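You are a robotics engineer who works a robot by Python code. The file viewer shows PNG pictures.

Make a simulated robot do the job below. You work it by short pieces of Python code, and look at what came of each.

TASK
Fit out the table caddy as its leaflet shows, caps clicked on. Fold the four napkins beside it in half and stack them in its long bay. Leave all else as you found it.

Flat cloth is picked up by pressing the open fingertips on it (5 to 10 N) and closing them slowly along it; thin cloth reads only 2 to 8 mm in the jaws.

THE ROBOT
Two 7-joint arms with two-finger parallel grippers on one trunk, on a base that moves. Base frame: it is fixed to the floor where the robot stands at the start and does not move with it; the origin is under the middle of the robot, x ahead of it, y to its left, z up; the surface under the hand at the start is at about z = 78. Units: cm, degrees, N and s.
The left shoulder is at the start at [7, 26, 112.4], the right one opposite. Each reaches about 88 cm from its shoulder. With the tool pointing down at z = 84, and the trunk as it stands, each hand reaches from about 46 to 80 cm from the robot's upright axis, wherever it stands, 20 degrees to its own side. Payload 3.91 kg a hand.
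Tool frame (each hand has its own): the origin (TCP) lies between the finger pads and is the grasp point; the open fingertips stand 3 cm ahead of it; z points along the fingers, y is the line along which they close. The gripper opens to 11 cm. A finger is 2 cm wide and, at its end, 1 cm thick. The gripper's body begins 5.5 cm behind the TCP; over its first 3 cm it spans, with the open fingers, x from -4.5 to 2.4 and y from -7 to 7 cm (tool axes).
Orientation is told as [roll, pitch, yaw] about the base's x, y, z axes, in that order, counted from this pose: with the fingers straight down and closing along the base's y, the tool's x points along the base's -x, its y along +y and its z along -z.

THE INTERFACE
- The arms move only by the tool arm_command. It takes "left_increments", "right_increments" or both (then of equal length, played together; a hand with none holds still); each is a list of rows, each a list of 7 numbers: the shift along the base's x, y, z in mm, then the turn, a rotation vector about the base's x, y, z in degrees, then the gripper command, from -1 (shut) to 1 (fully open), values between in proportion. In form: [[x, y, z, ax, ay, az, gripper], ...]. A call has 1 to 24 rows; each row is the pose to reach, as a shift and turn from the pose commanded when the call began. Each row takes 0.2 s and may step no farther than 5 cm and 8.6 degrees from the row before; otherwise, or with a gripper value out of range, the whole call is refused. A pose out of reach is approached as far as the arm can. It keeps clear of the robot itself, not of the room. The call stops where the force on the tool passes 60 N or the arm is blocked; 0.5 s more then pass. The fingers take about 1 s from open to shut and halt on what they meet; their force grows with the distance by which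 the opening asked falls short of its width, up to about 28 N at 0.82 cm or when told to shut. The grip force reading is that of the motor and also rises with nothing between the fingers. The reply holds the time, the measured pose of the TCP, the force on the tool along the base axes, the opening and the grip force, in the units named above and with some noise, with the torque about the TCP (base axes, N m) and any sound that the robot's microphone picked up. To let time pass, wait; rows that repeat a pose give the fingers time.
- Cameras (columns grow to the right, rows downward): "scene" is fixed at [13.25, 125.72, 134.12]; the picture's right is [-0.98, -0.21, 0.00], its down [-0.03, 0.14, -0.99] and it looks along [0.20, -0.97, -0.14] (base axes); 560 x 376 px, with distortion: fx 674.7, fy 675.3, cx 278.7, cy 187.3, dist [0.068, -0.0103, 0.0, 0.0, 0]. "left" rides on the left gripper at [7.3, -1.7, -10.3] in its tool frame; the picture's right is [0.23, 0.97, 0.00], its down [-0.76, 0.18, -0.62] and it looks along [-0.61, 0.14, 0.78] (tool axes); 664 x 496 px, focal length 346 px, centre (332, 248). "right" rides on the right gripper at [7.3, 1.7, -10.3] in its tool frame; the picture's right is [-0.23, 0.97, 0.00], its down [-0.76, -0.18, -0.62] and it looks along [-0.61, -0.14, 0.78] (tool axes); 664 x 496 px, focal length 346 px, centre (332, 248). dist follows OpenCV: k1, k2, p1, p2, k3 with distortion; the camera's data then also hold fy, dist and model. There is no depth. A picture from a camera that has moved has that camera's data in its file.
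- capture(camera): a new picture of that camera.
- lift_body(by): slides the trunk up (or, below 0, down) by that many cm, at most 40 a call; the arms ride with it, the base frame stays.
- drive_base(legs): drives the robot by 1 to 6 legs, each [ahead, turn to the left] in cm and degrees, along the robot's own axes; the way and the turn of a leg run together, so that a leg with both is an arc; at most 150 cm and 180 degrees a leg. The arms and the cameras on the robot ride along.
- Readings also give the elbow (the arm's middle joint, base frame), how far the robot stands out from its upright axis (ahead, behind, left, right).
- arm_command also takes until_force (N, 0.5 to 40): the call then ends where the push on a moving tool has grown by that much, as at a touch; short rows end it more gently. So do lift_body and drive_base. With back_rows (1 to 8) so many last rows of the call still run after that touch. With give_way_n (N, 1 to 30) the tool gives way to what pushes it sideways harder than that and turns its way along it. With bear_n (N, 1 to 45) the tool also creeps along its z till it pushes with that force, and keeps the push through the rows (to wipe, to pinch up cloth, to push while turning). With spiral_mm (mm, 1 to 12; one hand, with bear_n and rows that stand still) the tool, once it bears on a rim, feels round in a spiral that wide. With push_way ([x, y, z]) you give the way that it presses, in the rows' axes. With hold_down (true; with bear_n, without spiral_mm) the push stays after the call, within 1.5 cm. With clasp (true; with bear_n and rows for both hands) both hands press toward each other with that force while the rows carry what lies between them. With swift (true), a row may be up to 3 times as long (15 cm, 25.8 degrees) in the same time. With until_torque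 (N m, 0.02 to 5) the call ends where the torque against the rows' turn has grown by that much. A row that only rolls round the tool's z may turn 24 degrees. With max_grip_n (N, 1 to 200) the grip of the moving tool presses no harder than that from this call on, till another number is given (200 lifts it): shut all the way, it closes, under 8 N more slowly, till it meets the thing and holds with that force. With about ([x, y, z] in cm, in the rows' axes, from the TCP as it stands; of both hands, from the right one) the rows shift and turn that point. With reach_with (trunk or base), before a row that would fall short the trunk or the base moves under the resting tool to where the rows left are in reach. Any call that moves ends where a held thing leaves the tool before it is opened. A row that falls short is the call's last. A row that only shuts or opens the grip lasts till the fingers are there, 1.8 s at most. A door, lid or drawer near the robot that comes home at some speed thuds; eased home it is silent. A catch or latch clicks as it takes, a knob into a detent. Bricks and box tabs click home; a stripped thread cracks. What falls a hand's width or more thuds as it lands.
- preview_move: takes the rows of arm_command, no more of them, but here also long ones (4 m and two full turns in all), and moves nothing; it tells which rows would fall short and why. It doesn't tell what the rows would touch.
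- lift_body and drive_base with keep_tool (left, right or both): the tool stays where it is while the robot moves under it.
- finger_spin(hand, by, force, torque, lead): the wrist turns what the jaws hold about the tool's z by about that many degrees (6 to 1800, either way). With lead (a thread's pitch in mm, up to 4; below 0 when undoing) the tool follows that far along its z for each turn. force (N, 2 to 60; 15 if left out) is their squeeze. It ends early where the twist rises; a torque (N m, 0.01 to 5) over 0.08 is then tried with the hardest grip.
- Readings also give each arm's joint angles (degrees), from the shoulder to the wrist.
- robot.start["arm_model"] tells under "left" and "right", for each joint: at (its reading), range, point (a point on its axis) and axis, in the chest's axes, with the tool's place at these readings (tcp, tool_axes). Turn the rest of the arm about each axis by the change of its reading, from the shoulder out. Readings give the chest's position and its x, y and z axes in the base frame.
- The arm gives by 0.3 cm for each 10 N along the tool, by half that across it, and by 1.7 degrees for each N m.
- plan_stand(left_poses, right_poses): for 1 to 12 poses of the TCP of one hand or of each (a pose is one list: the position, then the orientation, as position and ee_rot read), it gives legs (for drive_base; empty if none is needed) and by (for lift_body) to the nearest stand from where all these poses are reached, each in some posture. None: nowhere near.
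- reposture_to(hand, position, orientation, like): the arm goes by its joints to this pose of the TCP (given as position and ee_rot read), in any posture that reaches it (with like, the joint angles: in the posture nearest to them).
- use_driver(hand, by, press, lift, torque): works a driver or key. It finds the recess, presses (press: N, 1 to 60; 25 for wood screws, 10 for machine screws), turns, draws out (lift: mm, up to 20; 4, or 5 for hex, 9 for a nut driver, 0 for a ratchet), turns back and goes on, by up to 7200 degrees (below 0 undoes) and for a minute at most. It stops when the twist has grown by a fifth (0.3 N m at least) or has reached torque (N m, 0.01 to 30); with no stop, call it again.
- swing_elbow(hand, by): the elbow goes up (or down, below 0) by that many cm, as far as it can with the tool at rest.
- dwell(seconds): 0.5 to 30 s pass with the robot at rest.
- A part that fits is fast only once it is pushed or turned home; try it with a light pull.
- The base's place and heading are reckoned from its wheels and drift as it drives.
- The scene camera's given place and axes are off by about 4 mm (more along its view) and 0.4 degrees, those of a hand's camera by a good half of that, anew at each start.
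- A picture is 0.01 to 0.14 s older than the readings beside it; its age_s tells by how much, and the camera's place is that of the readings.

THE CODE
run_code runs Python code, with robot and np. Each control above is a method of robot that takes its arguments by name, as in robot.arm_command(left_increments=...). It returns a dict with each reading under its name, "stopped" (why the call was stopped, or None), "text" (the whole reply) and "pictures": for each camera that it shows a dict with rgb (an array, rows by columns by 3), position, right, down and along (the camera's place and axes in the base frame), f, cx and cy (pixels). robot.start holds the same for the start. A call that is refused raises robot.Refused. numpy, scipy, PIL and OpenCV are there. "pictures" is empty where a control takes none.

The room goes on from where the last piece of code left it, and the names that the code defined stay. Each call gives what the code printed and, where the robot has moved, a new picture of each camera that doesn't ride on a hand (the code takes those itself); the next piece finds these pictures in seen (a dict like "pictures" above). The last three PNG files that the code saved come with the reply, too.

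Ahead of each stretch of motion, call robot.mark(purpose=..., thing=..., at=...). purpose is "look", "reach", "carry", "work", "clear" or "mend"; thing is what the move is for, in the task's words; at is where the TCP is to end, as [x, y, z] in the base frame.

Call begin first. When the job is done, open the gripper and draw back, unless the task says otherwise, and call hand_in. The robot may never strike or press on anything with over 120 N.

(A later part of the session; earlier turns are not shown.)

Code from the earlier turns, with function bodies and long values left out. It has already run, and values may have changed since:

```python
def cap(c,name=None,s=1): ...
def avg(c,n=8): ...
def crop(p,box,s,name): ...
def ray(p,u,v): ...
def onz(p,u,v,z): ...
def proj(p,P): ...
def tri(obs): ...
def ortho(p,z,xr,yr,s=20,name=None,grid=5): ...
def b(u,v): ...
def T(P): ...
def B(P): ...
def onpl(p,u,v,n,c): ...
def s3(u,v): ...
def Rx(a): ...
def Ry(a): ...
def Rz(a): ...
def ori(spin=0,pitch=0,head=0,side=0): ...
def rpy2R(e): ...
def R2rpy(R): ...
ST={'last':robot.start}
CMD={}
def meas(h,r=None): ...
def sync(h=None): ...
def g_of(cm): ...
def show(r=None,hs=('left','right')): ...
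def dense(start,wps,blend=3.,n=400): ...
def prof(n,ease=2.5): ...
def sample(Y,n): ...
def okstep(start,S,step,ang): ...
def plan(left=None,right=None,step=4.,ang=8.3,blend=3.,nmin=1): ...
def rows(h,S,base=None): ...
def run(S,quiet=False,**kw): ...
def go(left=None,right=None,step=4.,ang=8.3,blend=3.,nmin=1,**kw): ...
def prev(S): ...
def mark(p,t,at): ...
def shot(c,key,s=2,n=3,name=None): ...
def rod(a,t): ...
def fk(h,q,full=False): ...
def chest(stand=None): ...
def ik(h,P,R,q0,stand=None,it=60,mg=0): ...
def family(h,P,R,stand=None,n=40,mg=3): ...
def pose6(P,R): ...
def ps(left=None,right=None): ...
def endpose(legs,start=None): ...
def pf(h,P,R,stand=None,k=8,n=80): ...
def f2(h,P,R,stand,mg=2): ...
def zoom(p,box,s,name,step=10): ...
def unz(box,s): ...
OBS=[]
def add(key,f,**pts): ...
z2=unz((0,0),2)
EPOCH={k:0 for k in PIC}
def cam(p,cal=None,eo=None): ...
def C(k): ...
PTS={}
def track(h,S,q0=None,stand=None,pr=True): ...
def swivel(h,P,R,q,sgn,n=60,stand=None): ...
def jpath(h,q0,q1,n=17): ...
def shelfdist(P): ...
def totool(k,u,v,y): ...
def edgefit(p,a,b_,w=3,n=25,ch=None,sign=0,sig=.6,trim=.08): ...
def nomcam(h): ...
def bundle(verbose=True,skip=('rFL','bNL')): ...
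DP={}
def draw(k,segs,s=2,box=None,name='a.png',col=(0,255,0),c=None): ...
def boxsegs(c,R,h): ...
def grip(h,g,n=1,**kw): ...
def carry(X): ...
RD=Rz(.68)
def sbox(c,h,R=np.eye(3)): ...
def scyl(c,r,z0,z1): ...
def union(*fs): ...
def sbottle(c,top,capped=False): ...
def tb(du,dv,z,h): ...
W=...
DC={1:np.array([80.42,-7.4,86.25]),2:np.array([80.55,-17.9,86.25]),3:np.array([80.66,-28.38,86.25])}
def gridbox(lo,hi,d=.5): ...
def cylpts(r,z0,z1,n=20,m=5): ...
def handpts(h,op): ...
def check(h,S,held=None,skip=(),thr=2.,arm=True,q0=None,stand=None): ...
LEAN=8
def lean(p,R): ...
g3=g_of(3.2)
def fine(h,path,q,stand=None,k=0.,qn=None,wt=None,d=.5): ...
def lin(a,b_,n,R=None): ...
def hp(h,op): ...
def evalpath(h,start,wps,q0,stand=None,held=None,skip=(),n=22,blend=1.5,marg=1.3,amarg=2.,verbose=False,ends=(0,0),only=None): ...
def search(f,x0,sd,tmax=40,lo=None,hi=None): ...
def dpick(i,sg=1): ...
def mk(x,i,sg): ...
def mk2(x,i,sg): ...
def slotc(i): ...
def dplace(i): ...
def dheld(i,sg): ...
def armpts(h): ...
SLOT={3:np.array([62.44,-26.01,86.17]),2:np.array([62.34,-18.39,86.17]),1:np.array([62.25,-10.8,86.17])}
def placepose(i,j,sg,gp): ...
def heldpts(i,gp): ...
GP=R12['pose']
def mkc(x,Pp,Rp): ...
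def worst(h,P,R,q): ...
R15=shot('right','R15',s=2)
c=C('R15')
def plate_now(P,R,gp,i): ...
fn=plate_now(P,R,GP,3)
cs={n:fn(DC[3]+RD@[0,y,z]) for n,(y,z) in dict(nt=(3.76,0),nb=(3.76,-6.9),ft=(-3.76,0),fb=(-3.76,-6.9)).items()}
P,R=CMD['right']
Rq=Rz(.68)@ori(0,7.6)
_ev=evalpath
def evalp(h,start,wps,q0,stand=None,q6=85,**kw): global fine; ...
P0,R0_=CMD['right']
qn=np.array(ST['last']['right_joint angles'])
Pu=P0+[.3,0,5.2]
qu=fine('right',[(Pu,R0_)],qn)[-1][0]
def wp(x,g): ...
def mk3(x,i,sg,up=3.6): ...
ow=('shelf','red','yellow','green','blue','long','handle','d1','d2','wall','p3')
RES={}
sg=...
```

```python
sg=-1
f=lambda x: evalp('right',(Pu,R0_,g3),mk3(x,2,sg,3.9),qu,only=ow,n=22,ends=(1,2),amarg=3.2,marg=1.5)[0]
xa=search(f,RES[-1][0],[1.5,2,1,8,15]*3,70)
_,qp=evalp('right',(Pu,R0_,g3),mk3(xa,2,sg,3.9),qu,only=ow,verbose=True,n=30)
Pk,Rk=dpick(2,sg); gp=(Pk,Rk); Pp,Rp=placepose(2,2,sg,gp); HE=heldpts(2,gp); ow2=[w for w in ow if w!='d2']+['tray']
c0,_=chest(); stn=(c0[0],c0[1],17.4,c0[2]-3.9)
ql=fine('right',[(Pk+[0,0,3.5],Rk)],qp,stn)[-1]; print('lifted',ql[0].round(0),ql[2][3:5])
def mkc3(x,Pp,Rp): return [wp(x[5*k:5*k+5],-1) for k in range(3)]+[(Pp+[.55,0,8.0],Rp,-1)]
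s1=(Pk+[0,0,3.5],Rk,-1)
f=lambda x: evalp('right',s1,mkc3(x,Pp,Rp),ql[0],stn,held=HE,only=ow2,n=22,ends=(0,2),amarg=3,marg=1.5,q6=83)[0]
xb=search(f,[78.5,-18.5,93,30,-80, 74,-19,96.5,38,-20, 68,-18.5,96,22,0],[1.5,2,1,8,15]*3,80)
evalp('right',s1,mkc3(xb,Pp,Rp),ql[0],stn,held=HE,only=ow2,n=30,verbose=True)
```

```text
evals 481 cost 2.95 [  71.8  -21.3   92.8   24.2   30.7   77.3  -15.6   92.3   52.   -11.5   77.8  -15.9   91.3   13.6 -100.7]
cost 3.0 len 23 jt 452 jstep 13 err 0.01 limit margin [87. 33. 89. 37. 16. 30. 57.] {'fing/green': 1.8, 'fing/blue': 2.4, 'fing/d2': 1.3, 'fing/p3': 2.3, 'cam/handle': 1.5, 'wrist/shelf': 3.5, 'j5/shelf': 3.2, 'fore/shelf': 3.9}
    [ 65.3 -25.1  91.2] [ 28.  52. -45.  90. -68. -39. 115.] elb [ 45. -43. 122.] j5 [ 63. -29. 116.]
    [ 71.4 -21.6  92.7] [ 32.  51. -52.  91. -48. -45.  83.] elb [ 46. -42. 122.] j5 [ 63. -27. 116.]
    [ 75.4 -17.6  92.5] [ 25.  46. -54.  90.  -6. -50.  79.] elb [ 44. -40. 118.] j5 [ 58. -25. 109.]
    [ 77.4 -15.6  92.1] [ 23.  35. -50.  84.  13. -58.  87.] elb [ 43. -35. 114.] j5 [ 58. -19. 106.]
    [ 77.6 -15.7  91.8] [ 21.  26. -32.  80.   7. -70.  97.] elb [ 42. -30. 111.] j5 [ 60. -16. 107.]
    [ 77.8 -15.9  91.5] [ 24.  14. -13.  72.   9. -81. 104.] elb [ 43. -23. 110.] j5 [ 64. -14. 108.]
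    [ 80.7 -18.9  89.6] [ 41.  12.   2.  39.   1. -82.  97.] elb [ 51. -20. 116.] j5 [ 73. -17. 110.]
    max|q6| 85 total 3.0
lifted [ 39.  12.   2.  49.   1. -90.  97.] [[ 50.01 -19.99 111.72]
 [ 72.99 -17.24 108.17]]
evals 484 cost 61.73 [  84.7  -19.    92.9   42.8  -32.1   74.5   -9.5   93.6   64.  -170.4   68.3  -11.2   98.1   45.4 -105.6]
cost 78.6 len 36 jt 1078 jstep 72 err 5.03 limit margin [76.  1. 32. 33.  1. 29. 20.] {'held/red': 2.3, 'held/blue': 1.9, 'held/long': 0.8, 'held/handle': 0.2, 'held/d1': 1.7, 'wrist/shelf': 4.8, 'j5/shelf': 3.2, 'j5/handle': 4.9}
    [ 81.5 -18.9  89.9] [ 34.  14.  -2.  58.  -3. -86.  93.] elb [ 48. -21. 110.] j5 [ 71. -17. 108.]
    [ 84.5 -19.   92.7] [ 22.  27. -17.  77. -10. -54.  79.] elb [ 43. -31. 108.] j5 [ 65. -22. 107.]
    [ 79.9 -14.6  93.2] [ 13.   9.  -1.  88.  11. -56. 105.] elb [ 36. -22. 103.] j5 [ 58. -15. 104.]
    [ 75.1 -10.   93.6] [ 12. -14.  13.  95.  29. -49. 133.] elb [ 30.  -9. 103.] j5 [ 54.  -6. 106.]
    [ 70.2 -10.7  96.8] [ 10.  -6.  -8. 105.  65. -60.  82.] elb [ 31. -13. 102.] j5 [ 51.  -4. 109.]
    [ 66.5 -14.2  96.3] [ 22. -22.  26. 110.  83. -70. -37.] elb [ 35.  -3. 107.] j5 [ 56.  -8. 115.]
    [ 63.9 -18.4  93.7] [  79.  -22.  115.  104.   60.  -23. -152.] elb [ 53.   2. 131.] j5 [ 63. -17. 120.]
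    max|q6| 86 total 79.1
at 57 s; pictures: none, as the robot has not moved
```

```python
f=lambda x: evalp('right',(Pu,R0_,g3),mk3(x,2,sg,3.6),qu,only=ow,n=22,ends=(1,2),amarg=2.8,marg=1.5,q6=80)[0]
xa2=search(f,RES[-1][0],[1.,1.5,.7,6,12]*3,50)
_,qp2=evalp('right',(Pu,R0_,g3),mk3(xa2,2,sg,3.6),qu,only=ow,verbose=True,n=30)
s1=(Pk+[0,0,3.6],Rk,-1)
f=lambda x: evalp('right',s1,mkc3(x,Pp,Rp),qp2,held=HE,only=ow2,n=22,ends=(0,2),amarg=2.8,marg=1.5,q6=82)[0]
xb=search(f,[78.5,-18.2,92.5,35,-80, 76,-19,96.5,42,-15, 69,-19,96,25,10],[1.5,2,1,8,15]*3,110)
evalp('right',s1,mkc3(xb,Pp,Rp),qp2,held=HE,only=ow2,n=30,verbose=True)
```

```text
evals 404 cost 2.68 [ 68.2 -22.6  92.6  20.8  21.9  78.6 -15.4  91.9  41.3 -20.1  78.7 -15.7  91.5  26.4 -90.2]
cost 2.9 len 23 jt 383 jstep 13 err 0.02 limit margin [88. 38. 97. 33. 16. 35. 44.] {'fing/green': 1.4, 'fing/d2': 1.1, 'fing/p3': 2.3, 'cam/handle': 1.9, 'wrist/shelf': 4.4, 'j5/shelf': 2.8, 'fore/shelf': 3.0}
    [ 64.8 -25.3  91.2] [ 28.  53. -45.  91. -68. -39. 117.] elb [ 45. -43. 122.] j5 [ 63. -29. 116.]
    [ 68.9 -22.1  92.6] [ 28.  52. -48.  95. -51. -47.  96.] elb [ 45. -43. 121.] j5 [ 61. -28. 116.]
    [ 75.4 -17.6  92.1] [ 26.  44. -48.  87. -24. -51.  98.] elb [ 44. -39. 118.] j5 [ 61. -24. 111.]
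    [ 78.6 -15.5  91.8] [ 25.  35. -43.  81. -11. -57. 107.] elb [ 44. -34. 114.] j5 [ 62. -20. 108.]
    [ 78.6 -15.6  91.7] [ 23.  28. -30.  78. -12. -65. 118.] elb [ 43. -31. 112.] j5 [ 63. -19. 108.]
    [ 78.7 -15.7  91.5] [ 22.  19. -15.  75. -10. -72. 128.] elb [ 42. -26. 110.] j5 [ 64. -17. 108.]
    [ 80.7 -18.9  89.3] [ 42.  15.  -1.  35. -20. -79. 117.] elb [ 52. -21. 118.] j5 [ 74. -20. 110.]
    max|q6| 80 total 2.9
evals 974 cost 12.71 [ 79.5 -18.9  93.4  29.  -61.9  76.8 -18.9  96.6  33.2 -38.8  69.9 -17.9  95.9  23.9   6.5]
cost 21.1 len 22 jt 354 jstep 14 err 0.02 limit margin [82. 38. 98. 42.  1. 35. 34.] {'held/blue': 1.5, 'held/long': 0.8, 'held/handle': 0.2, 'wrist/shelf': 3.5, 'j5/shelf': 2.0, 'fore/shelf': 3.9}
    [ 80.6 -18.9  89.8] [ 39.  15.  -1.  44. -22. -80. 117.] elb [ 50. -22. 116.] j5 [ 73. -20. 110.]
    [ 80.  -18.9  91.6] [ 28.  19.  -5.  65. -26. -76. 117.] elb [ 45. -26. 112.] j5 [ 68. -21. 110.]
    [ 79.  -18.9  94. ] [ 20.  27. -13.  81. -26. -66. 114.] elb [ 42. -31. 111.] j5 [ 64. -23. 111.]
    [ 76.4 -18.9  96.6] [ 16.  32. -14.  91. -36. -65. 107.] elb [ 41. -35. 112.] j5 [ 62. -25. 114.]
    [ 73.8 -18.5  96.3] [ 17.  32. -12.  93. -53. -65. 104.] elb [ 41. -35. 112.] j5 [ 62. -25. 115.]
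    [ 70.6 -18.   96. ] [ 19.  33. -12.  94. -73. -65. 102.] elb [ 42. -35. 113.] j5 [ 62. -25. 117.]
    [ 63.9 -18.4  93.7] [ 36.  46. -49.  94. -83. -41. 138.] elb [ 48. -39. 121.] j5 [ 64. -22. 119.]
    max|q6| 80 total 21.1
at 57 s; pictures: none, as the robot has not moved
```

```python
mark('clear','short divider of the table caddy',Pu)
grip('right',g_of(2.4),quiet=True)
go(right=[(Pu,R0_,g3)],step=3,quiet=True)
mark('reach','short divider of the table caddy',Pk)
wps=mk3(xa2,2,sg,3.6)
r=go(right=wps[:2],blend=1.5,step=3.2); qn=np.array(r['right_joint angles'])
R17=shot('right','R17',s=2); EPOCH['R17']=1
c,_=evalp('right',(*CMD['right'],g3),wps[2:],qn,only=ow,verbose=True,n=20,amarg=2.5,marg=1)
```

```text
t 60.8 stopped: None
  right uvz [ 78.52 -15.35  91.91] rpy [ 16.8 -39.9 -26.4] F [-0.38 -0.12  0.4 ] M [ 0.   -0.01  0.03] open 3.22 grip 0.0 elbow [ 44.93 -36.01 115.8 ] q [27.1, 38.6, -49.4, 81.6, -8.9, -52.7, 97.1]
  | right joints allow a turn about the tool's z of: [170.0, -350.0]
  | stops so far: 1
cost 1.2 len 5 jt 232 jstep 12 err 0.01 limit margin [ 88.  38. 100.  34.  64.  35.  44.] {'fing/d2': 1.1, 'wrist/shelf': 4.4, 'j5/shelf': 2.8, 'fore/shelf': 3.0}
    [ 78.6 -15.4  91.9] [ 26.  38. -47.  81.  -9. -54. 100.] elb [ 45. -36. 115.] j5 [ 61. -21. 108.]
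    [ 78.6 -15.5  91.8] [ 24.  34. -39.  80. -11. -59. 109.] elb [ 44. -34. 114.] j5 [ 62. -20. 108.]
    [ 78.6 -15.6  91.7] [ 23.  29. -31.  79. -12. -64. 116.] elb [ 43. -32. 112.] j5 [ 62. -19. 108.]
    [ 78.6 -15.6  91.6] [ 22.  24. -23.  77. -11. -68. 122.] elb [ 43. -29. 111.] j5 [ 63. -18. 108.]
    [ 78.7 -15.7  91.5] [ 22.  20. -15.  75. -10. -72. 127.] elb [ 42. -27. 110.] j5 [ 64. -17. 108.]
    [ 79.5 -17.   90.6] [ 28.  15.  -4.  63. -17. -78. 124.] elb [ 45. -23. 112.] j5 [ 68. -18. 109.]
    [ 80.7 -18.9  89.3] [ 42.  15.  -1.  36. -19. -79. 116.] elb [ 52. -21. 118.] j5 [ 74. -19. 110.]
    max|q6| 80 total 1.2
at 61 s; pictures: scene, R17.png
```

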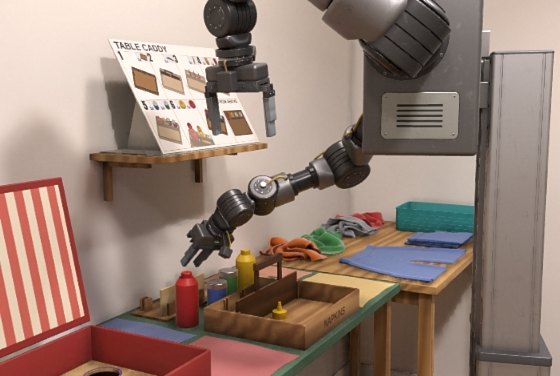

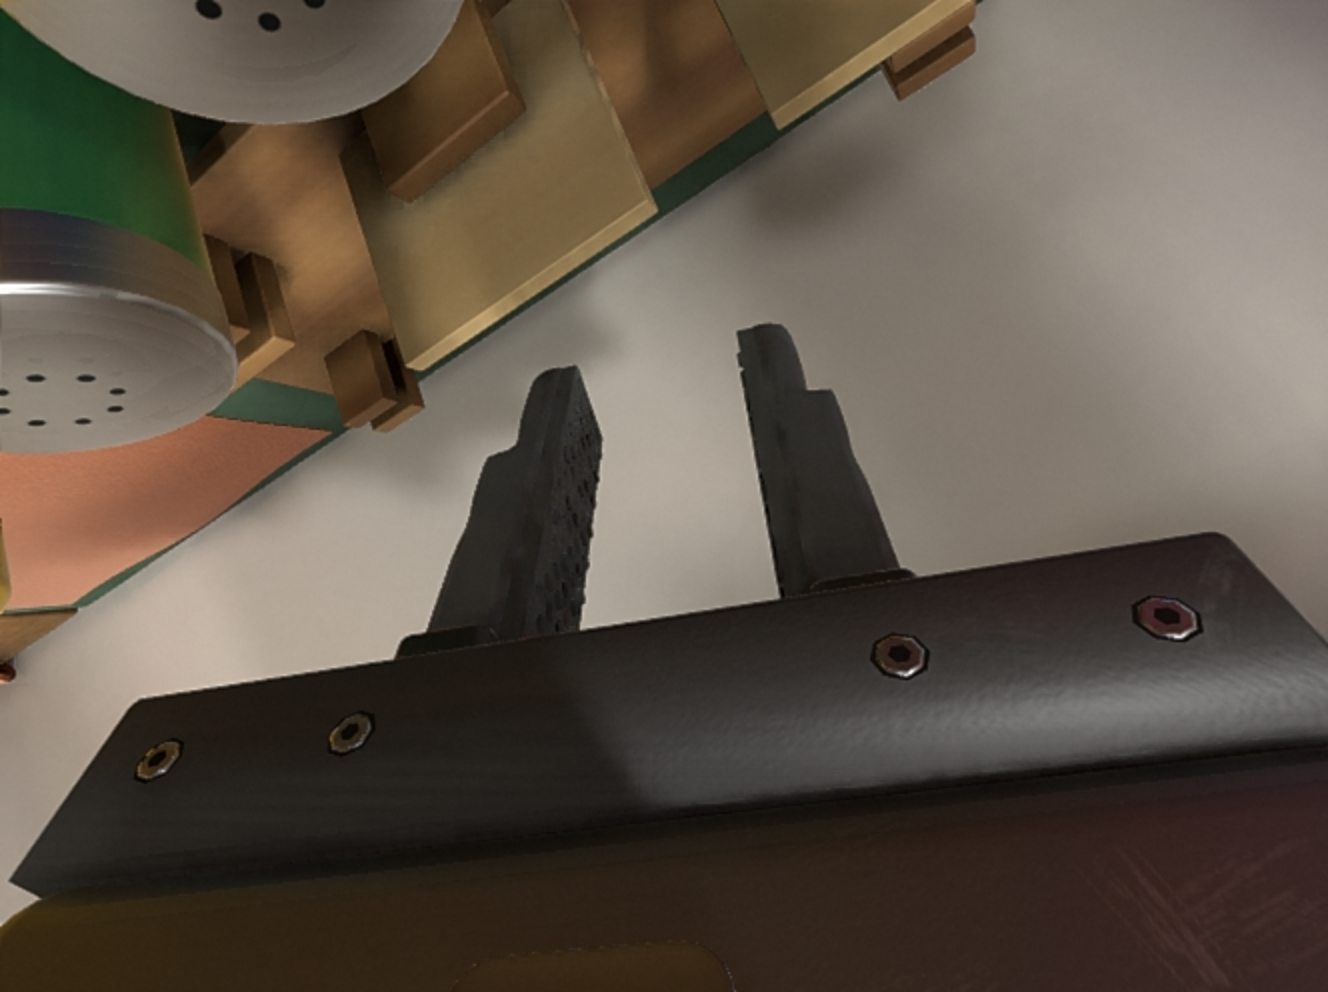

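```python
add('R17',z2,d2r=(413,370),d2l=(654,206),d1r=(777,121))
bundle(verbose=['d2l','d2r','d1l','d1r'])
r=go(right=wps[2:],blend=1.5,step=3.2); print(armpts('right')[3:6])
R18=shot('right','R18',s=2); EPOCH['R18']=1
```

```text
rms 0.28 CAL {'left': array([ 0.16,  0.18, -0.11,  0.21, -0.09, -0.13]), 'right': array([-0.08,  0.14, -0.02, -0.07,  0.01, -0.09]), 'scene': array([-0.26, -0.2 , -0.72,  0.28,  0.02,  0.34])} EOFF {0: array([-0.17, -0.  ,  0.07]), 1: array([0., 0., 0.])} finger [0.95 2.51]
outliers [('R15', 'd2l', [0.3, 1.7])]
d1l [80.49 -3.54 86.  ]; d1r [ 80.67 -11.08  86.03]; d2l [ 80.57 -14.14  86.12]; d2r [ 80.64 -21.7   86.12]
t 64.3 stopped: None
  right uvz [ 80.64 -18.91  89.29] rpy [ -0.1  -8.  -89.5] F [-0.03  0.1   0.  ] M [-0.02 -0.01  0.02] open 3.22 grip 0.1 elbow [ 51.65 -21.03 117.4 ] q [42.1, 14.6, -0.7, 35.9, -18.4, -79.5, 115.5]
  | right joints allow a turn about the tool's z of: [120.0, -310.0]
  | stops so far: 1
[[ 51.62 -21.04 117.38]
 [ 73.77 -19.41 109.98]
 [ 80.63 -16.31 108.11]]
at 64 s; pictures: scene, R18.png
```

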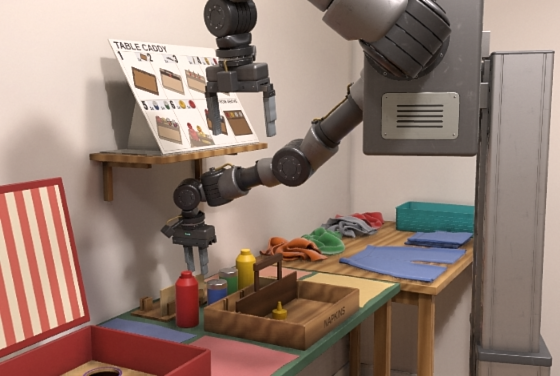

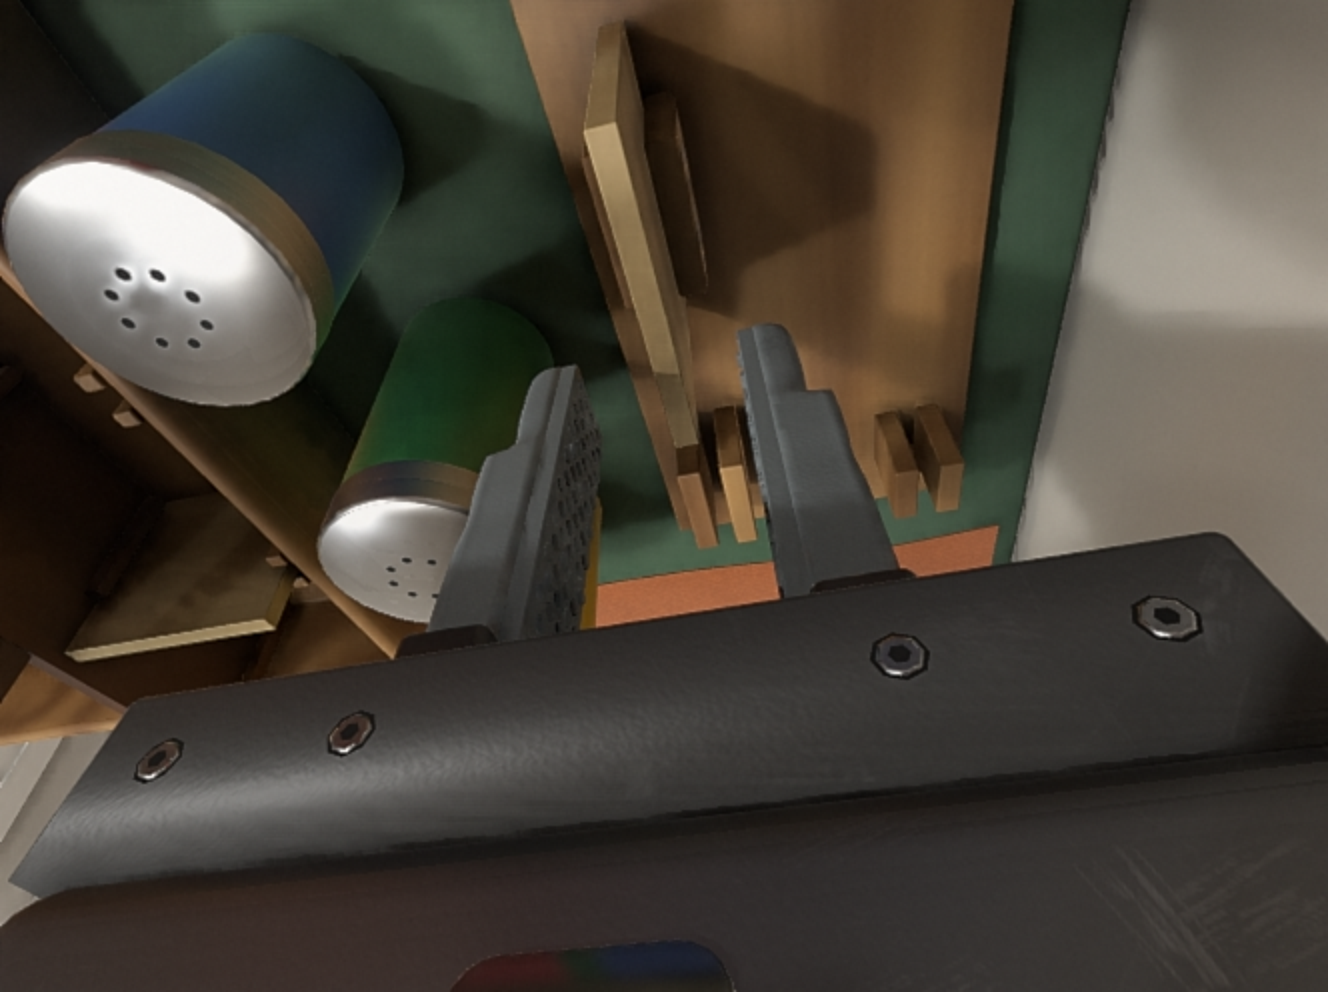

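```python
c=C('R18'); a=onz(c,*z2(600.5,124.5),86.15); b_=onz(c,*z2(686,447),86.15); print(a,b_)
add('R18',z2,blue=tuple(np.mean([(123,274),(157,275),(193,296),(207,324),(194,343),(162,342),(128,323),(111,294)],0)),s2l=(88,380),s2r=(126,416))
DC[2]=(a+b_)/2
assert abs(DC[2][0]-meas('right')[0][0])<.15
def body(by,**kw):
    r=robot.lift_body(by=by,**kw); ST['last']=r; sync(); show(r,('right',)); return r
body(-3.62)
grip('right',-1)
GP=meas('right'); Pp,Rp=placepose(2,2,sg,GP); HE=heldpts(2,GP); print(Pp,R2rpy(Rp))
mark('carry','short divider of the table caddy',Pp)
body(3.62)
R19=shot('right','R19',s=2); EPOCH['R19']=1
W.pop('d2',None); qn=np.array(ST['last']['right_joint angles'])
w1=[wp([79.5,-18.9,93.3,29,-66],-1),wp([76,-18.8,96.6,40,-35],-1)]
_,q1=evalp('right',(*CMD['right'],-1),w1,qn,held=HE,only=ow2,n=20,verbose=True); print(worst('right',w1[-1][0],w1[-1][1],q1))
w2=[wp([69.9,-18.3,96,24,0],-1),(Pp+[.8,0,8.0],Rp,-1)]
evalp('right',w1[-1],w2,q1,held=HE,only=ow2,n=20,verbose=True)
```

```text
[ 80.61 -14.14  86.15] [ 80.6  -21.62  86.15]
t 65.4 stopped: None
  right uvz [ 80.66 -18.85  85.76] rpy [ -0.1  -8.  -89.5] F [-0.19 -0.06  0.4 ] M [ 0.01 -0.04  0.01] open 3.22 grip 0.0 elbow [ 51.77 -21.08 114.  ] q [42.5, 14.8, -1.2, 35.3, -20.1, -79.1, 117.2]
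  | stops so far: 1
t 66.1 stopped: None
  right uvz [ 80.67 -18.85  85.75] rpy [ -0.1  -8.  -89.5] F [-0.54  0.04  1.  ] M [ 0.01 -0.01  0.03] open 0.52 grip 28.0 elbow [ 51.77 -21.08 113.9 ] q [42.3, 14.8, -1.1, 35.6, -20.2, -79.3, 117.3]
  | right joints allow a turn about the tool's z of: [120.0, -310.0]
  | stops so far: 1
[ 63.31 -18.33  85.77] [-0.1 -8.   0.5]
t 67.2 stopped: None
  right uvz [ 80.75 -18.9   89.22] rpy [ -0.1  -8.  -89.4] F [0.  0.  0.1] M [ 0.   -0.01  0.  ] open 0.52 grip 27.8 elbow [ 51.87 -21.05 117.7 ] q [42.6, 14.8, -1.3, 34.9, -19.9, -78.8, 117.1]
  | stops so far: 1
cost 1.2 len 9 jt 191 jstep 7 err 0.00 limit margin [ 82.  38. 117.  40.  58.  35.  53.] {'wrist/shelf': 3.6, 'j5/shelf': 2.8, 'fore/shelf': 3.7}
    [ 80.6 -18.9  89.6] [ 39.  15.  -1.  42. -22. -80. 118.] elb [ 50. -22. 116.] j5 [ 73. -20. 110.]
    [ 80.3 -18.9  90.8] [ 31.  17.  -3.  58. -25. -78. 119.] elb [ 47. -24. 113.] j5 [ 70. -21. 110.]
    [ 79.9 -18.9  92. ] [ 25.  20.  -6.  70. -26. -73. 118.] elb [ 44. -27. 112.] j5 [ 67. -21. 110.]
    [ 79.5 -18.9  93.2] [ 21.  25. -12.  78. -23. -67. 118.] elb [ 42. -30. 111.] j5 [ 64. -22. 110.]
    [ 78.4 -18.9  94.4] [ 18.  30. -18.  84. -22. -65. 115.] elb [ 41. -33. 112.] j5 [ 62. -23. 111.]
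    [ 77.2 -18.8  95.5] [ 17.  35. -23.  90. -20. -63. 111.] elb [ 41. -36. 113.] j5 [ 61. -24. 111.]
    [ 76.  -18.8  96.6] [ 16.  40. -30.  95. -16. -61. 105.] elb [ 40. -39. 114.] j5 [ 59. -24. 112.]
    max|q6| 80 total 1.2
(np.float64(3.4), [72.0, 49.0, -118.0, 95.0, -20.0, -51.0, 170.0], [55.0, -38.0, 133.0])
cost 14.2 len 12 jt 200 jstep 9 err 0.00 limit margin [82. 59. 98. 47.  1. 53. 34.] {'held/green': 2.5, 'held/blue': 1.4, 'held/long': 1.0, 'held/handle': 0.4, 'j5/shelf': 1.8}
    [ 75.6 -18.8  96.6] [ 16.  40. -28.  96. -20. -61. 106.] elb [ 40. -39. 114.] j5 [ 59. -25. 112.]
    [ 74.2 -18.7  96.4] [ 16.  39. -24.  96. -34. -61. 107.] elb [ 40. -39. 114.] j5 [ 60. -25. 114.]
    [ 72.8 -18.5  96.3] [ 17.  39. -21.  97. -48. -62. 108.] elb [ 41. -38. 114.] j5 [ 61. -26. 115.]
    [ 71.5 -18.4  96.2] [ 19.  38. -19.  96. -61. -62. 110.] elb [ 42. -38. 115.] j5 [ 62. -25. 117.]
    [ 70.1 -18.3  96. ] [ 21.  37. -19.  95. -74. -62. 113.] elb [ 43. -37. 115.] j5 [ 63. -25. 118.]
    [ 67.3 -18.3  95. ] [ 28.  41. -32.  94. -83. -53. 128.] elb [ 46. -38. 118.] j5 [ 64. -23. 119.]
    [ 64.1 -18.3  93.8] [ 36.  45. -49.  94. -83. -41. 138.] elb [ 48. -39. 121.] j5 [ 64. -22. 119.]
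    max|q6| 62 total 14.2
at 67 s; pictures: scene, R19.png
```

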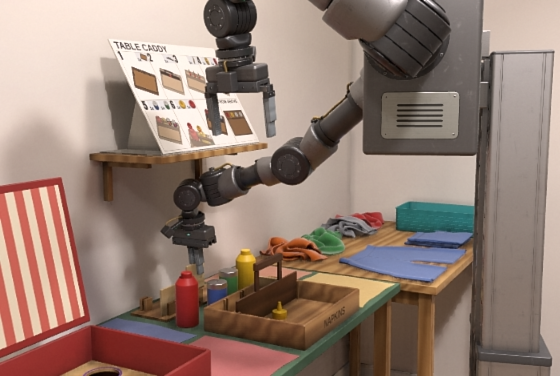

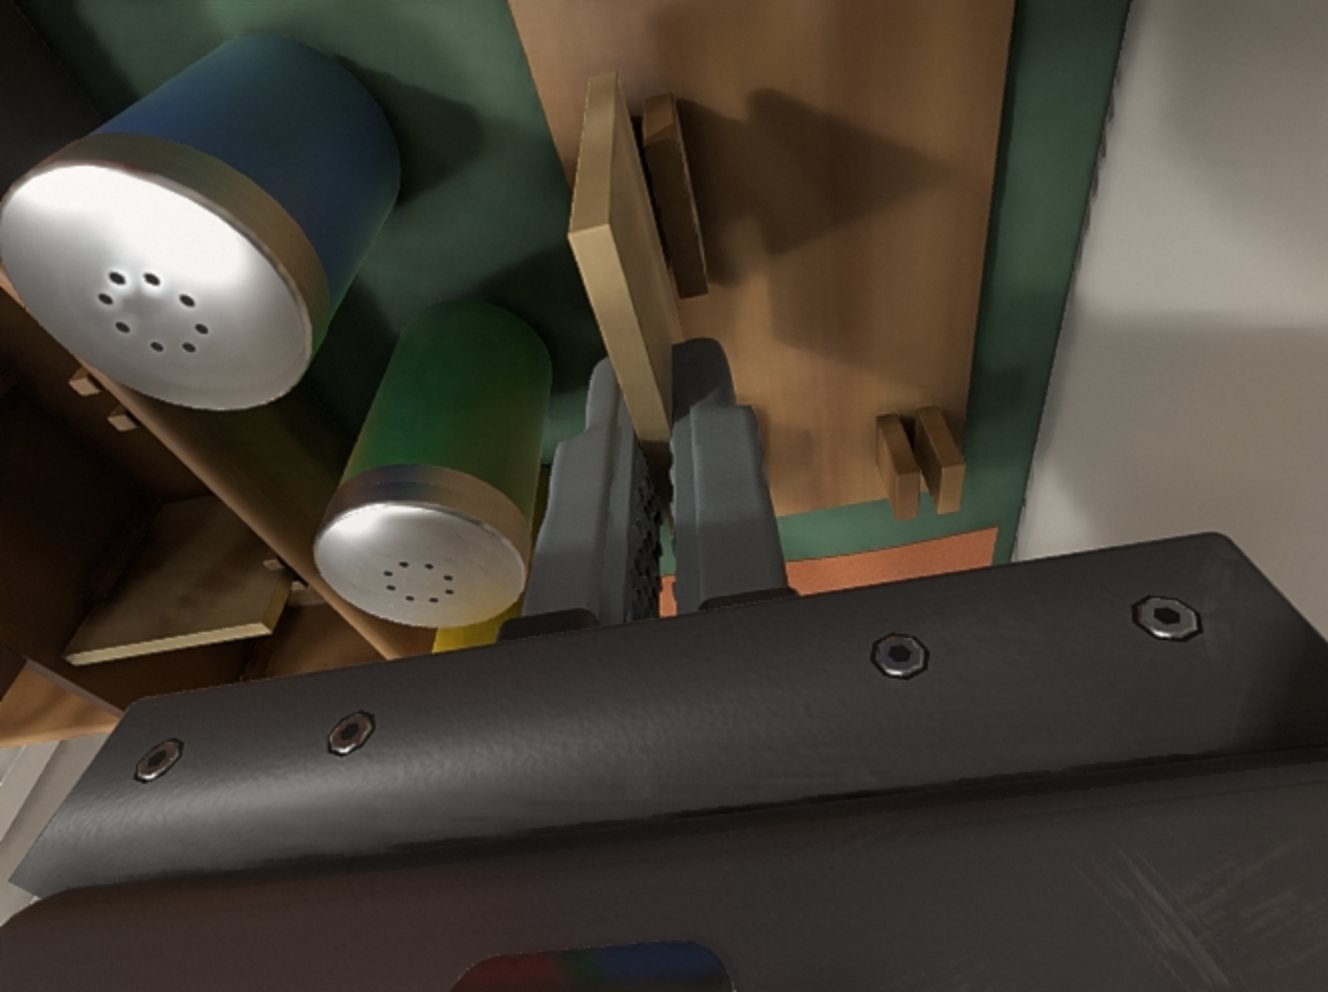

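```python
r=go(right=w1,blend=1.5,step=3,quiet=True); print(r['stopped'],r['right_joint angles'])
if not r['stopped']:
    w2=[wp([69.6,-18.3,96.4,27,0],-1),(Pp+[.85,0,8.0],Rp,-1)]
    r=go(right=w2,blend=1.5,step=3); print(armpts('right')[3:6],T(r['chest position']))
R20=shot('right','R20',s=2); EPOCH['R20']=1
```

```text
None [15.4, 39.4, -28.4, 95.3, -16.4, -60.8, 104.7]
t 72.0 stopped: None
  right uvz [ 64.11 -18.3   93.85] rpy [-0.3 -7.9  0.5] F [-0.19 -0.06  0.1 ] M [0.   0.   0.01] open 0.52 grip 27.6 elbow [ 48.3  -38.41 120.9 ] q [36.5, 45.0, -49.0, 93.6, -83.6, -41.0, 138.2]
  | right joints allow a turn about the tool's z of: [30.0, -320.0]
  | stops so far: 1
[[ 48.36 -38.37 120.91]
 [ 64.47 -21.48 119.06]
 [ 61.5  -18.14 112.73]] [  8.74   2.75 142.52]
at 72 s; pictures: scene, R20.png
```

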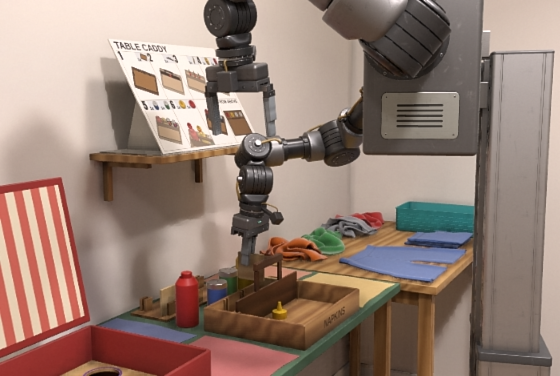

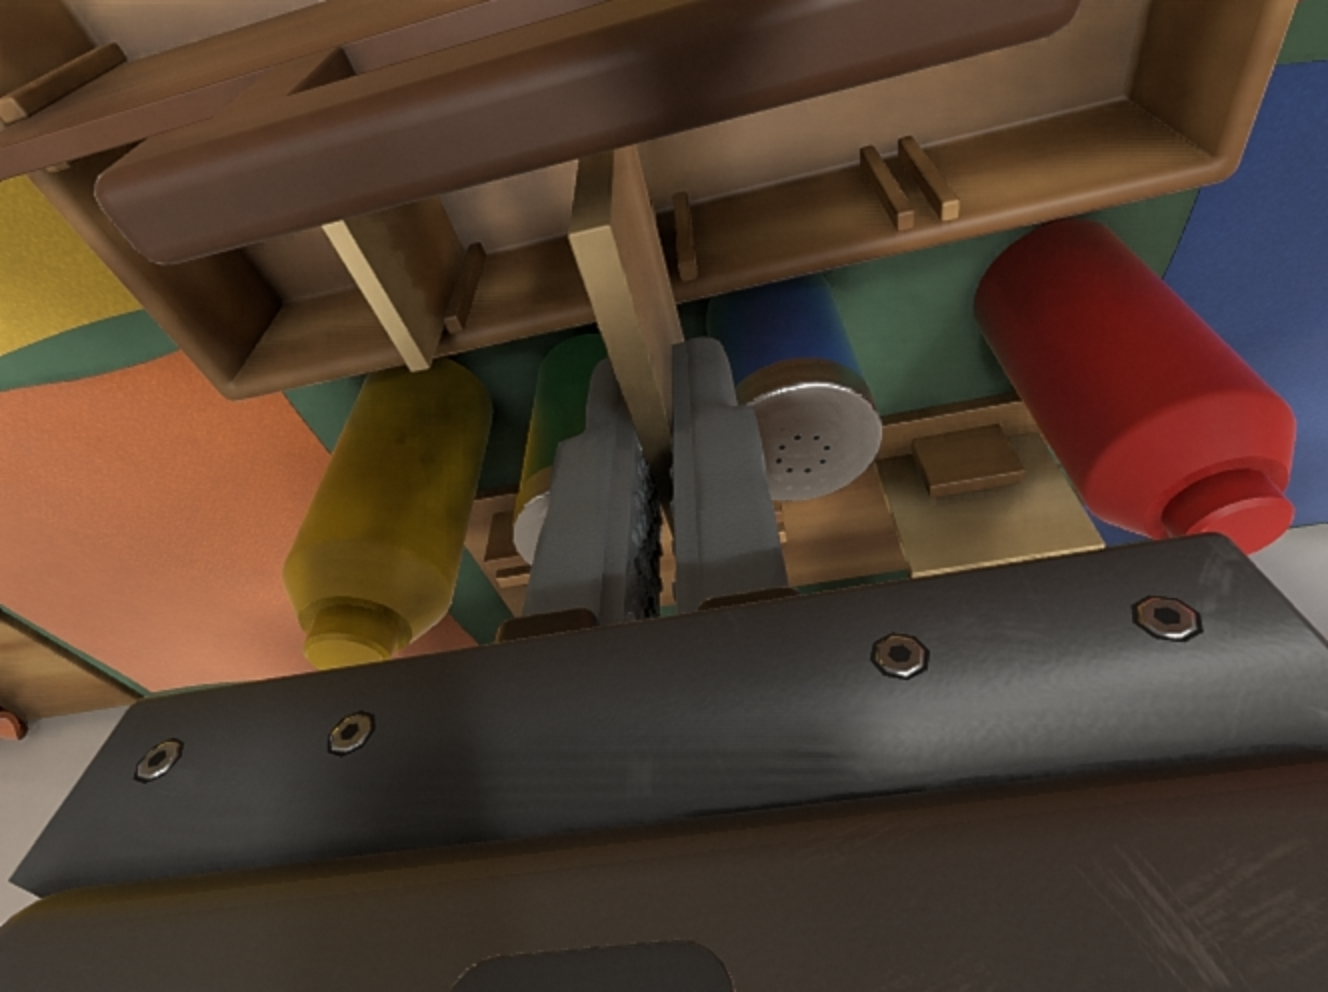

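```python
c=C('R20'); P,R=R20['pose']
add('R20',z2,s2l=(687,272),s1r=(904,220),s1l=(949,210),s3l=(455,324),blue=(804,454),ribRn=(9,108))
for n,uv in dict(s2l=(687,272),s1r=(904,220),s1l=(949,210),s3l=(455,324),ribRn=(9,108)).items(): print(n,onz(c,*z2(*uv),84.0))
print('bar far edge',[onz(c,*z2(*uv),93.35) for uv in [(640,145),(330,222),(1040,38)]])
print('long top back',onz(c,*z2(356,74),86.5),onz(c,*z2(590,6),86.5),' p3 far end',onz(c,*z2(420,368),86.15))
fn=plate_now(P,R,GP,2)
cs={n:fn(DC[2]+RD@[0,y,z]) for n,(y,z) in dict(nt=(3.75,0),nb=(3.75,-6.9),ft=(-3.75,0),fb=(-3.75,-6.9)).items()}; print(cs)
print('seen near top',onpl(c,*z2(589,231),R[:,1],P@R[:,1]))
```

```text
s2l [ 65.97 -17.78  84.  ]
s1r [ 65.83 -11.41  84.  ]
s1l [ 65.82 -10.17  84.  ]
s3l [ 66.02 -25.26  84.  ]
ribRn [ 57.77 -33.28  84.  ]
bar far edge [array([ 58.91, -17.5 ,  93.35]), array([ 58.92, -22.1 ,  93.35]), array([ 58.81, -12.41,  93.35])]
long top back [ 58.54 -23.57  86.5 ] [ 58.49 -18.41  86.5 ]  p3 far end [ 65.99 -25.94  86.15]
{'nt': array([ 59.38, -18.4 ,  94.26]), 'nb': array([ 59.37, -18.42,  87.36]), 'ft': array([ 66.88, -18.31,  94.25]), 'fb': array([ 66.87, -18.34,  87.35])}
seen near top [ 59.45 -18.33  94.37]
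at 72 s; pictures: none, as the robot has not moved
```

```python
sync('right'); P,R=CMD['right']; F0=np.array([66.9,-18.33,87.35]); Rl=Rz(.68)@ori(0,8.0)
off=R.T@(P-F0)
def byF(u,v,z,tau):
    Rn=Ry(tau)@Rl; return (np.array([u,v,z])+Rn@off,Rn)
v=-18.39
S=plan(right=[byF(66.85,v,86.6,.5),byF(66.15,v,84.9,4),byF(66.12,v,84.0,3),byF(66.12,v,83,0),byF(66.12,v,78.8,0)],step=.8,ang=3,blend=.15); prev(S)
r=run(S,until_force=7)
R21=shot('right','R21',s=2); EPOCH['R21']=1
```

```text
14 rows: every row is in reach
t 76.2 stopped: stopped in row 14 (right hand): the force on the tool changed by as much as was asked; the commanded pose now lies on the row's line, as far along as the tool got
  right uvz [ 63.28 -18.43  85.75] rpy [ 0.1 -7.6  0.9] F [-1.07  0.4   1.7 ] M [-0.    0.04  0.02] open 0.52 grip 27.9 elbow [ 47.64 -37.99 119.7 ] q [35.3, 44.3, -62.2, 83.6, -61.4, -38.2, 125.2]
  | right joints allow a turn about the tool's z of: [250.0, -330.0]
  | stops so far: 1
  | stopped in row 14 (right hand): the force on the tool changed by as much as was asked; the commanded pose now lies on the row's line, as far along as the tool got
at 76 s; pictures: scene, R21.png
```

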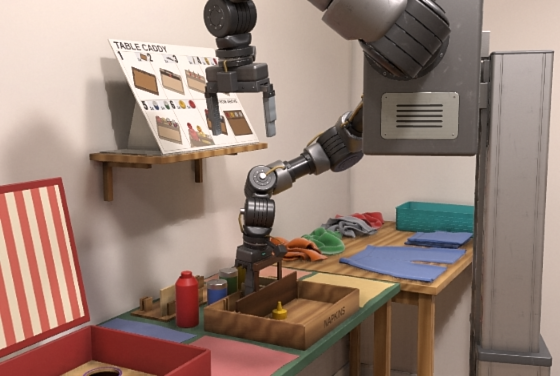

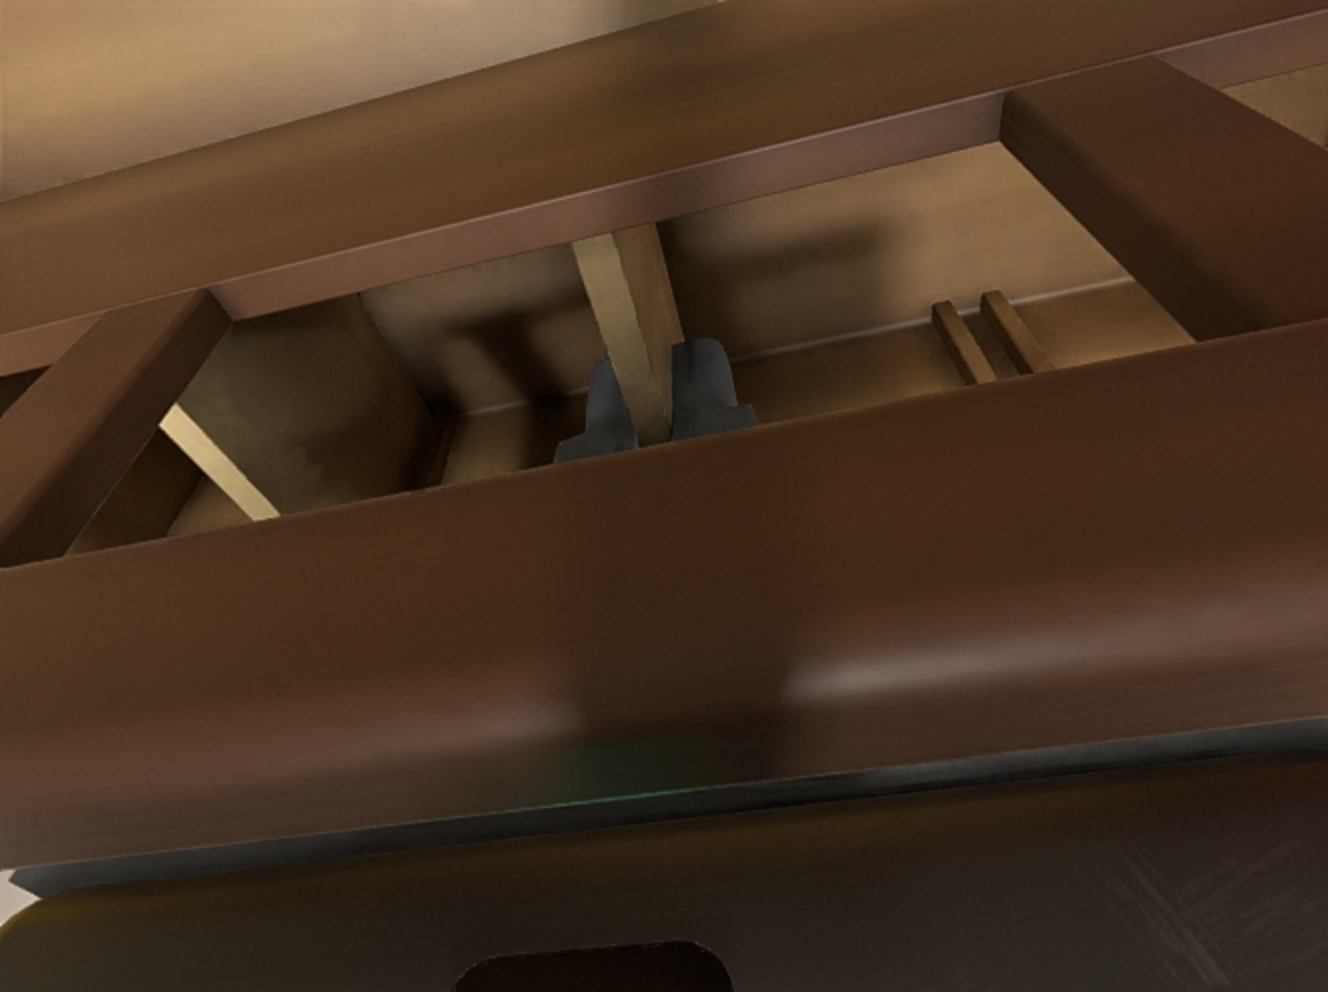

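```python
W['p2']=sbox(SLOT[2]-[0,0,3.45],(3.76,.25,3.45),RD); DC[1]=np.array([80.53,-7.34,86.15]); W['red']=sbottle((72.92,-4.25),91.4)
sync('right'); P0,R0_=CMD['right']; qn=np.array(ST['last']['right_joint angles'])
Pu=P0+[.4,0,5.2]; qu=fine('right',[(Pu,R0_)],qn)[-1][0]
ow=('shelf','red','green','blue','long','handle','d1','wall','p2')
c0,_=chest()
for sg in(1,-1):
  for z in(142.5,139,136):
    Pk,Rk=dpick(1,sg); f_=family('right',Pk+[0,0,3.6],Rk,(c0[0],c0[1],17.4,z),n=60)
    if f_:
        q,pts=min(f_,key=lambda x:x[1][4][2]+x[1][3][2]); print(sg,z,q.round(0),pts[3].round(1),pts[4].round(1),'clear',round(W['shelf'](np.linspace(pts[3],pts[4],8)).min()-4.5,1),round(W['shelf'](pts[4:5])[0]-5.8,1))
RES={}
for sg in(1,-1):
    f=lambda x: evalp('right',(Pu,R0_,g3),mk3(x,1,sg),qu,only=ow,n=22,ends=(1,2),amarg=2.8,marg=1.5,q6=82)[0]
    x=search(f,[68,-15,92.6,21,15, 78,-10,92,45,20*sg, 78.7,-9,91.5,26,70*sg],[2,3,1.,10,25]*3,70)
    RES[sg]=(x,evalp('right',(Pu,R0_,g3),mk3(x,1,sg),qu,only=ow,verbose=True,n=30)[1])
```

```text
1 142.5 [ 45.   3.  13.  33.  -5. -76. -79.] [ 51.5 -14.  117.9] [ 73.2 -10.7 109.7] clear 3.5 3.1
1 139 [ 42.   1.  13.  45.  -0. -86. -84.] [ 50.1 -13.3 113.1] [ 72.9 -10.  108.6] clear 5.2 4.3
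1 136 [ 42.   1.  12.  51.   6. -92. -89.] [ 49.7 -12.7 109.9] [ 72.8  -9.2 107.9] clear 6.3 5.0
-1 142.5 [ 48.   5.  -6.  27.  -1. -77. 109.] [ 52.5 -13.5 119.3] [ 73.4  -7.9 110.2] clear 2.8 2.7
-1 139 [ 44.   4.  -6.  40.  12. -87.  96.] [ 51.1 -13.4 114.1] [ 72.8  -6.6 108.7] clear 5.0 4.2
-1 136 [ 43.   5.  -6.  48.   7. -93. 101.] [ 50.8 -14.4 110.5] [ 72.9  -7.3 107.9] clear 6.2 5.0
evals 260 cost 48.58 [ 84.7 -19.1  97.9  66.6  75.6  84.4 -17.7  90.8  27.3 -70.1  79.4 -15.2  82.8 -10.3  14.5]
cost 51.4 len 49 jt 1240 jstep 61 err 2.71 limit margin [96. 30. 24.  1. 15. 41. 48.] {'fing/red': 2.3, 'fing/d1': 0.1, 'fing/p2': 2.4, 'j5/shelf': 2.6, 'fore/shelf': 2.3}
    [ 66.8 -18.5  92. ] [ 41.  46. -63.  92. -69. -47. 124.] elb [ 50. -38. 122.] j5 [ 64. -21. 117.]
    [ 79.3 -19.   96.1] [  58.   49. -107.   88.    7.  -56.   50.] elb [ 53. -39. 127.] j5 [ 61. -24. 111.]
    [ 84.6 -18.7  95.7] [ 51.  41. -97.  73.  18. -55.  63.] elb [ 52. -35. 123.] j5 [ 64. -21. 107.]
    [ 84.5 -18.   92.3] [ 33.  29. -38.  64.  -9. -60. 102.] elb [ 48. -29. 115.] j5 [ 68. -19. 109.]
    [ 82.9 -16.9  88.5] [ 36.  22. -13.  47. -36. -54.  99.] elb [ 49. -26. 116.] j5 [ 72. -23. 109.]
    [ 79.5 -14.6  83.3] [ 54.  10.   9.   3.  -0. -64. -16.] elb [ 52. -17. 118.] j5 [ 72. -16. 106.]
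    [80.5 -6.3 89.3] [ 47.   7.   7.  27. -25. -72. -60.] elb [ 53. -16. 119.] j5 [ 74. -13. 110.]
    max|q6| 74 total 51.4
evals 534 cost 3.29 [ 70.3 -17.3  93.6  23.7  26.6  78.1 -14.1  91.2  48.1  -5.8  78.  -11.   93.2  60.1 -15. ]
cost 3.4 len 24 jt 502 jstep 12 err 0.01 limit margin [96. 27. 64. 25. 14. 35. 43.] {'fing/d1': 1.2, 'fing/p2': 2.4, 'cam/handle': 1.5, 'wrist/shelf': 3.9, 'wrist/handle': 3.7, 'j5/shelf': 2.7, 'j5/handle': 3.8, 'fore/shelf': 2.8}
    [ 65.  -18.2  91.5] [ 40.  47. -61.  92. -70. -40. 129.] elb [ 49. -39. 122.] j5 [ 64. -22. 117.]
    [ 70.1 -17.3  93.4] [ 41.  49. -66.  94. -52. -47. 101.] elb [ 49. -40. 123.] j5 [ 63. -22. 117.]
    [ 76.1 -14.9  91.8] [ 36.  45. -70.  86.  -9. -51.  92.] elb [ 48. -38. 120.] j5 [ 60. -22. 109.]
    [ 78.1 -10.9  93. ] [ 36.  36. -80.  80.  32. -55.  88.] elb [ 48. -33. 116.] j5 [ 57. -16. 103.]
    [ 78.8 -10.2  91.9] [ 31.  28. -55.  76.  11. -67.  99.] elb [ 46. -29. 114.] j5 [ 61. -12. 106.]
    [79.7 -9.3 90.6] [ 32.  13. -27.  60.   1. -78. 102.] elb [ 47. -20. 113.] j5 [ 66.  -9. 108.]
    [80.5 -8.3 89.3] [ 48.   4.  -6.  27.   2. -77. 106.] elb [ 52. -13. 119.] j5 [ 73.  -8. 110.]
    max|q6| 80 total 3.4
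at 76 s; pictures: none, as the robot has not moved
```

```python
sg=-1; Pk,Rk=dpick(1,sg); stn=(c0[0],c0[1],17.4,c0[2]-2)
def two(x,verbose=False):
    w1=[wp(x[:5],g3),wp(x[5:10],g3)]
    c1,q1=evalp('right',(Pu,R0_,g3),w1,qu,only=ow,n=14,ends=(1,0),amarg=3,marg=1.5,q6=80,verbose=verbose)
    c2,q2=evalp('right',(w1[1][0]-[0,0,2],w1[1][1],g3),[(Pk+[0,0,3.6],Rk,g3)],q1,stn,only=ow,n=12,ends=(0,2),amarg=3.8,marg=1.5,q6=83,verbose=verbose)
    return c1+c2
x1=search(two,[70.3,-16,93.6,24,15,77.5,-11.5,95.2,55,-15],[2,2,1,8,15]*2,50); two(x1,True)
```

```text
evals 380 cost 3.78 [ 72.4 -17.5  93.3  31.5  36.9  79.  -10.4  95.1  60.4   6.6]
cost 2.0 len 19 jt 253 jstep 11 err 0.00 limit margin [105.  61.  61.  50.  15.  60.  43.] {'fing/blue': 2.4, 'cam/handle': 1.6, 'j5/shelf': 3.0}
    [ 64.9 -18.3  91.3] [ 39.  47. -61.  92. -69. -41. 129.] elb [ 49. -39. 122.] j5 [ 64. -22. 116.]
    [ 67.5 -18.   92. ] [ 40.  48. -64.  93. -60. -46. 114.] elb [ 49. -40. 122.] j5 [ 63. -22. 116.]
    [ 70.  -17.8  92.6] [ 41.  50. -68.  94. -47. -49.  97.] elb [ 49. -40. 123.] j5 [ 62. -23. 116.]
    [ 72.5 -17.3  93.3] [ 41.  51. -73.  94. -29. -50.  78.] elb [ 48. -41. 124.] j5 [ 61. -24. 114.]
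    [ 74.7 -15.1  93.9] [ 40.  49. -76.  93. -10. -53.  74.] elb [ 48. -40. 122.] j5 [ 59. -22. 112.]
    [ 76.8 -12.7  94.5] [ 40.  45. -81.  89.  12. -55.  70.] elb [ 48. -38. 120.] j5 [ 58. -20. 108.]
    [ 79.  -10.4  95.1] [ 40.  38. -86.  82.  31. -55.  67.] elb [ 49. -34. 118.] j5 [ 58. -16. 105.]
    max|q6| 55 total 2.0
cost 1.6 len 5 jt 266 jstep 9 err 0.00 limit margin [98. 26. 68. 33. 58. 31. 77.] {'fing/d1': 1.4, 'body/red': 2.1, 'wrist/shelf': 3.8, 'j5/shelf': 3.6, 'j5/handle': 4.2, 'fore/shelf': 4.2}
    [ 79.1 -10.2  92.8] [ 38.  36. -79.  81.  26. -60.  73.] elb [ 49. -33. 115.] j5 [ 58. -15. 104.]
    [ 79.3 -10.   92.4] [ 36.  33. -71.  80.  20. -65.  78.] elb [ 48. -31. 114.] j5 [ 59. -13. 104.]
    [79.5 -9.6 91.7] [ 32.  25. -53.  75.  13. -73.  83.] elb [ 47. -27. 112.] j5 [ 62. -10. 106.]
    [79.8 -9.3 91. ] [ 32.  17. -38.  67.  11. -79.  86.] elb [ 47. -22. 111.] j5 [ 65.  -8. 107.]
    [80.  -9.1 90.7] [ 33.  13. -31.  62.  11. -81.  87.] elb [ 47. -20. 111.] j5 [ 66.  -7. 107.]
    [80.3 -8.7 90. ] [ 38.   7. -19.  51.  12. -84.  90.] elb [ 49. -16. 113.] j5 [ 69.  -6. 108.]
    [80.5 -8.3 89.3] [ 46.   3.  -5.  35.  13. -82.  95.] elb [ 51. -13. 116.] j5 [ 73.  -6. 109.]
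    max|q6| 84 total 1.8
at 76 s; pictures: none, as the robot has not moved
```

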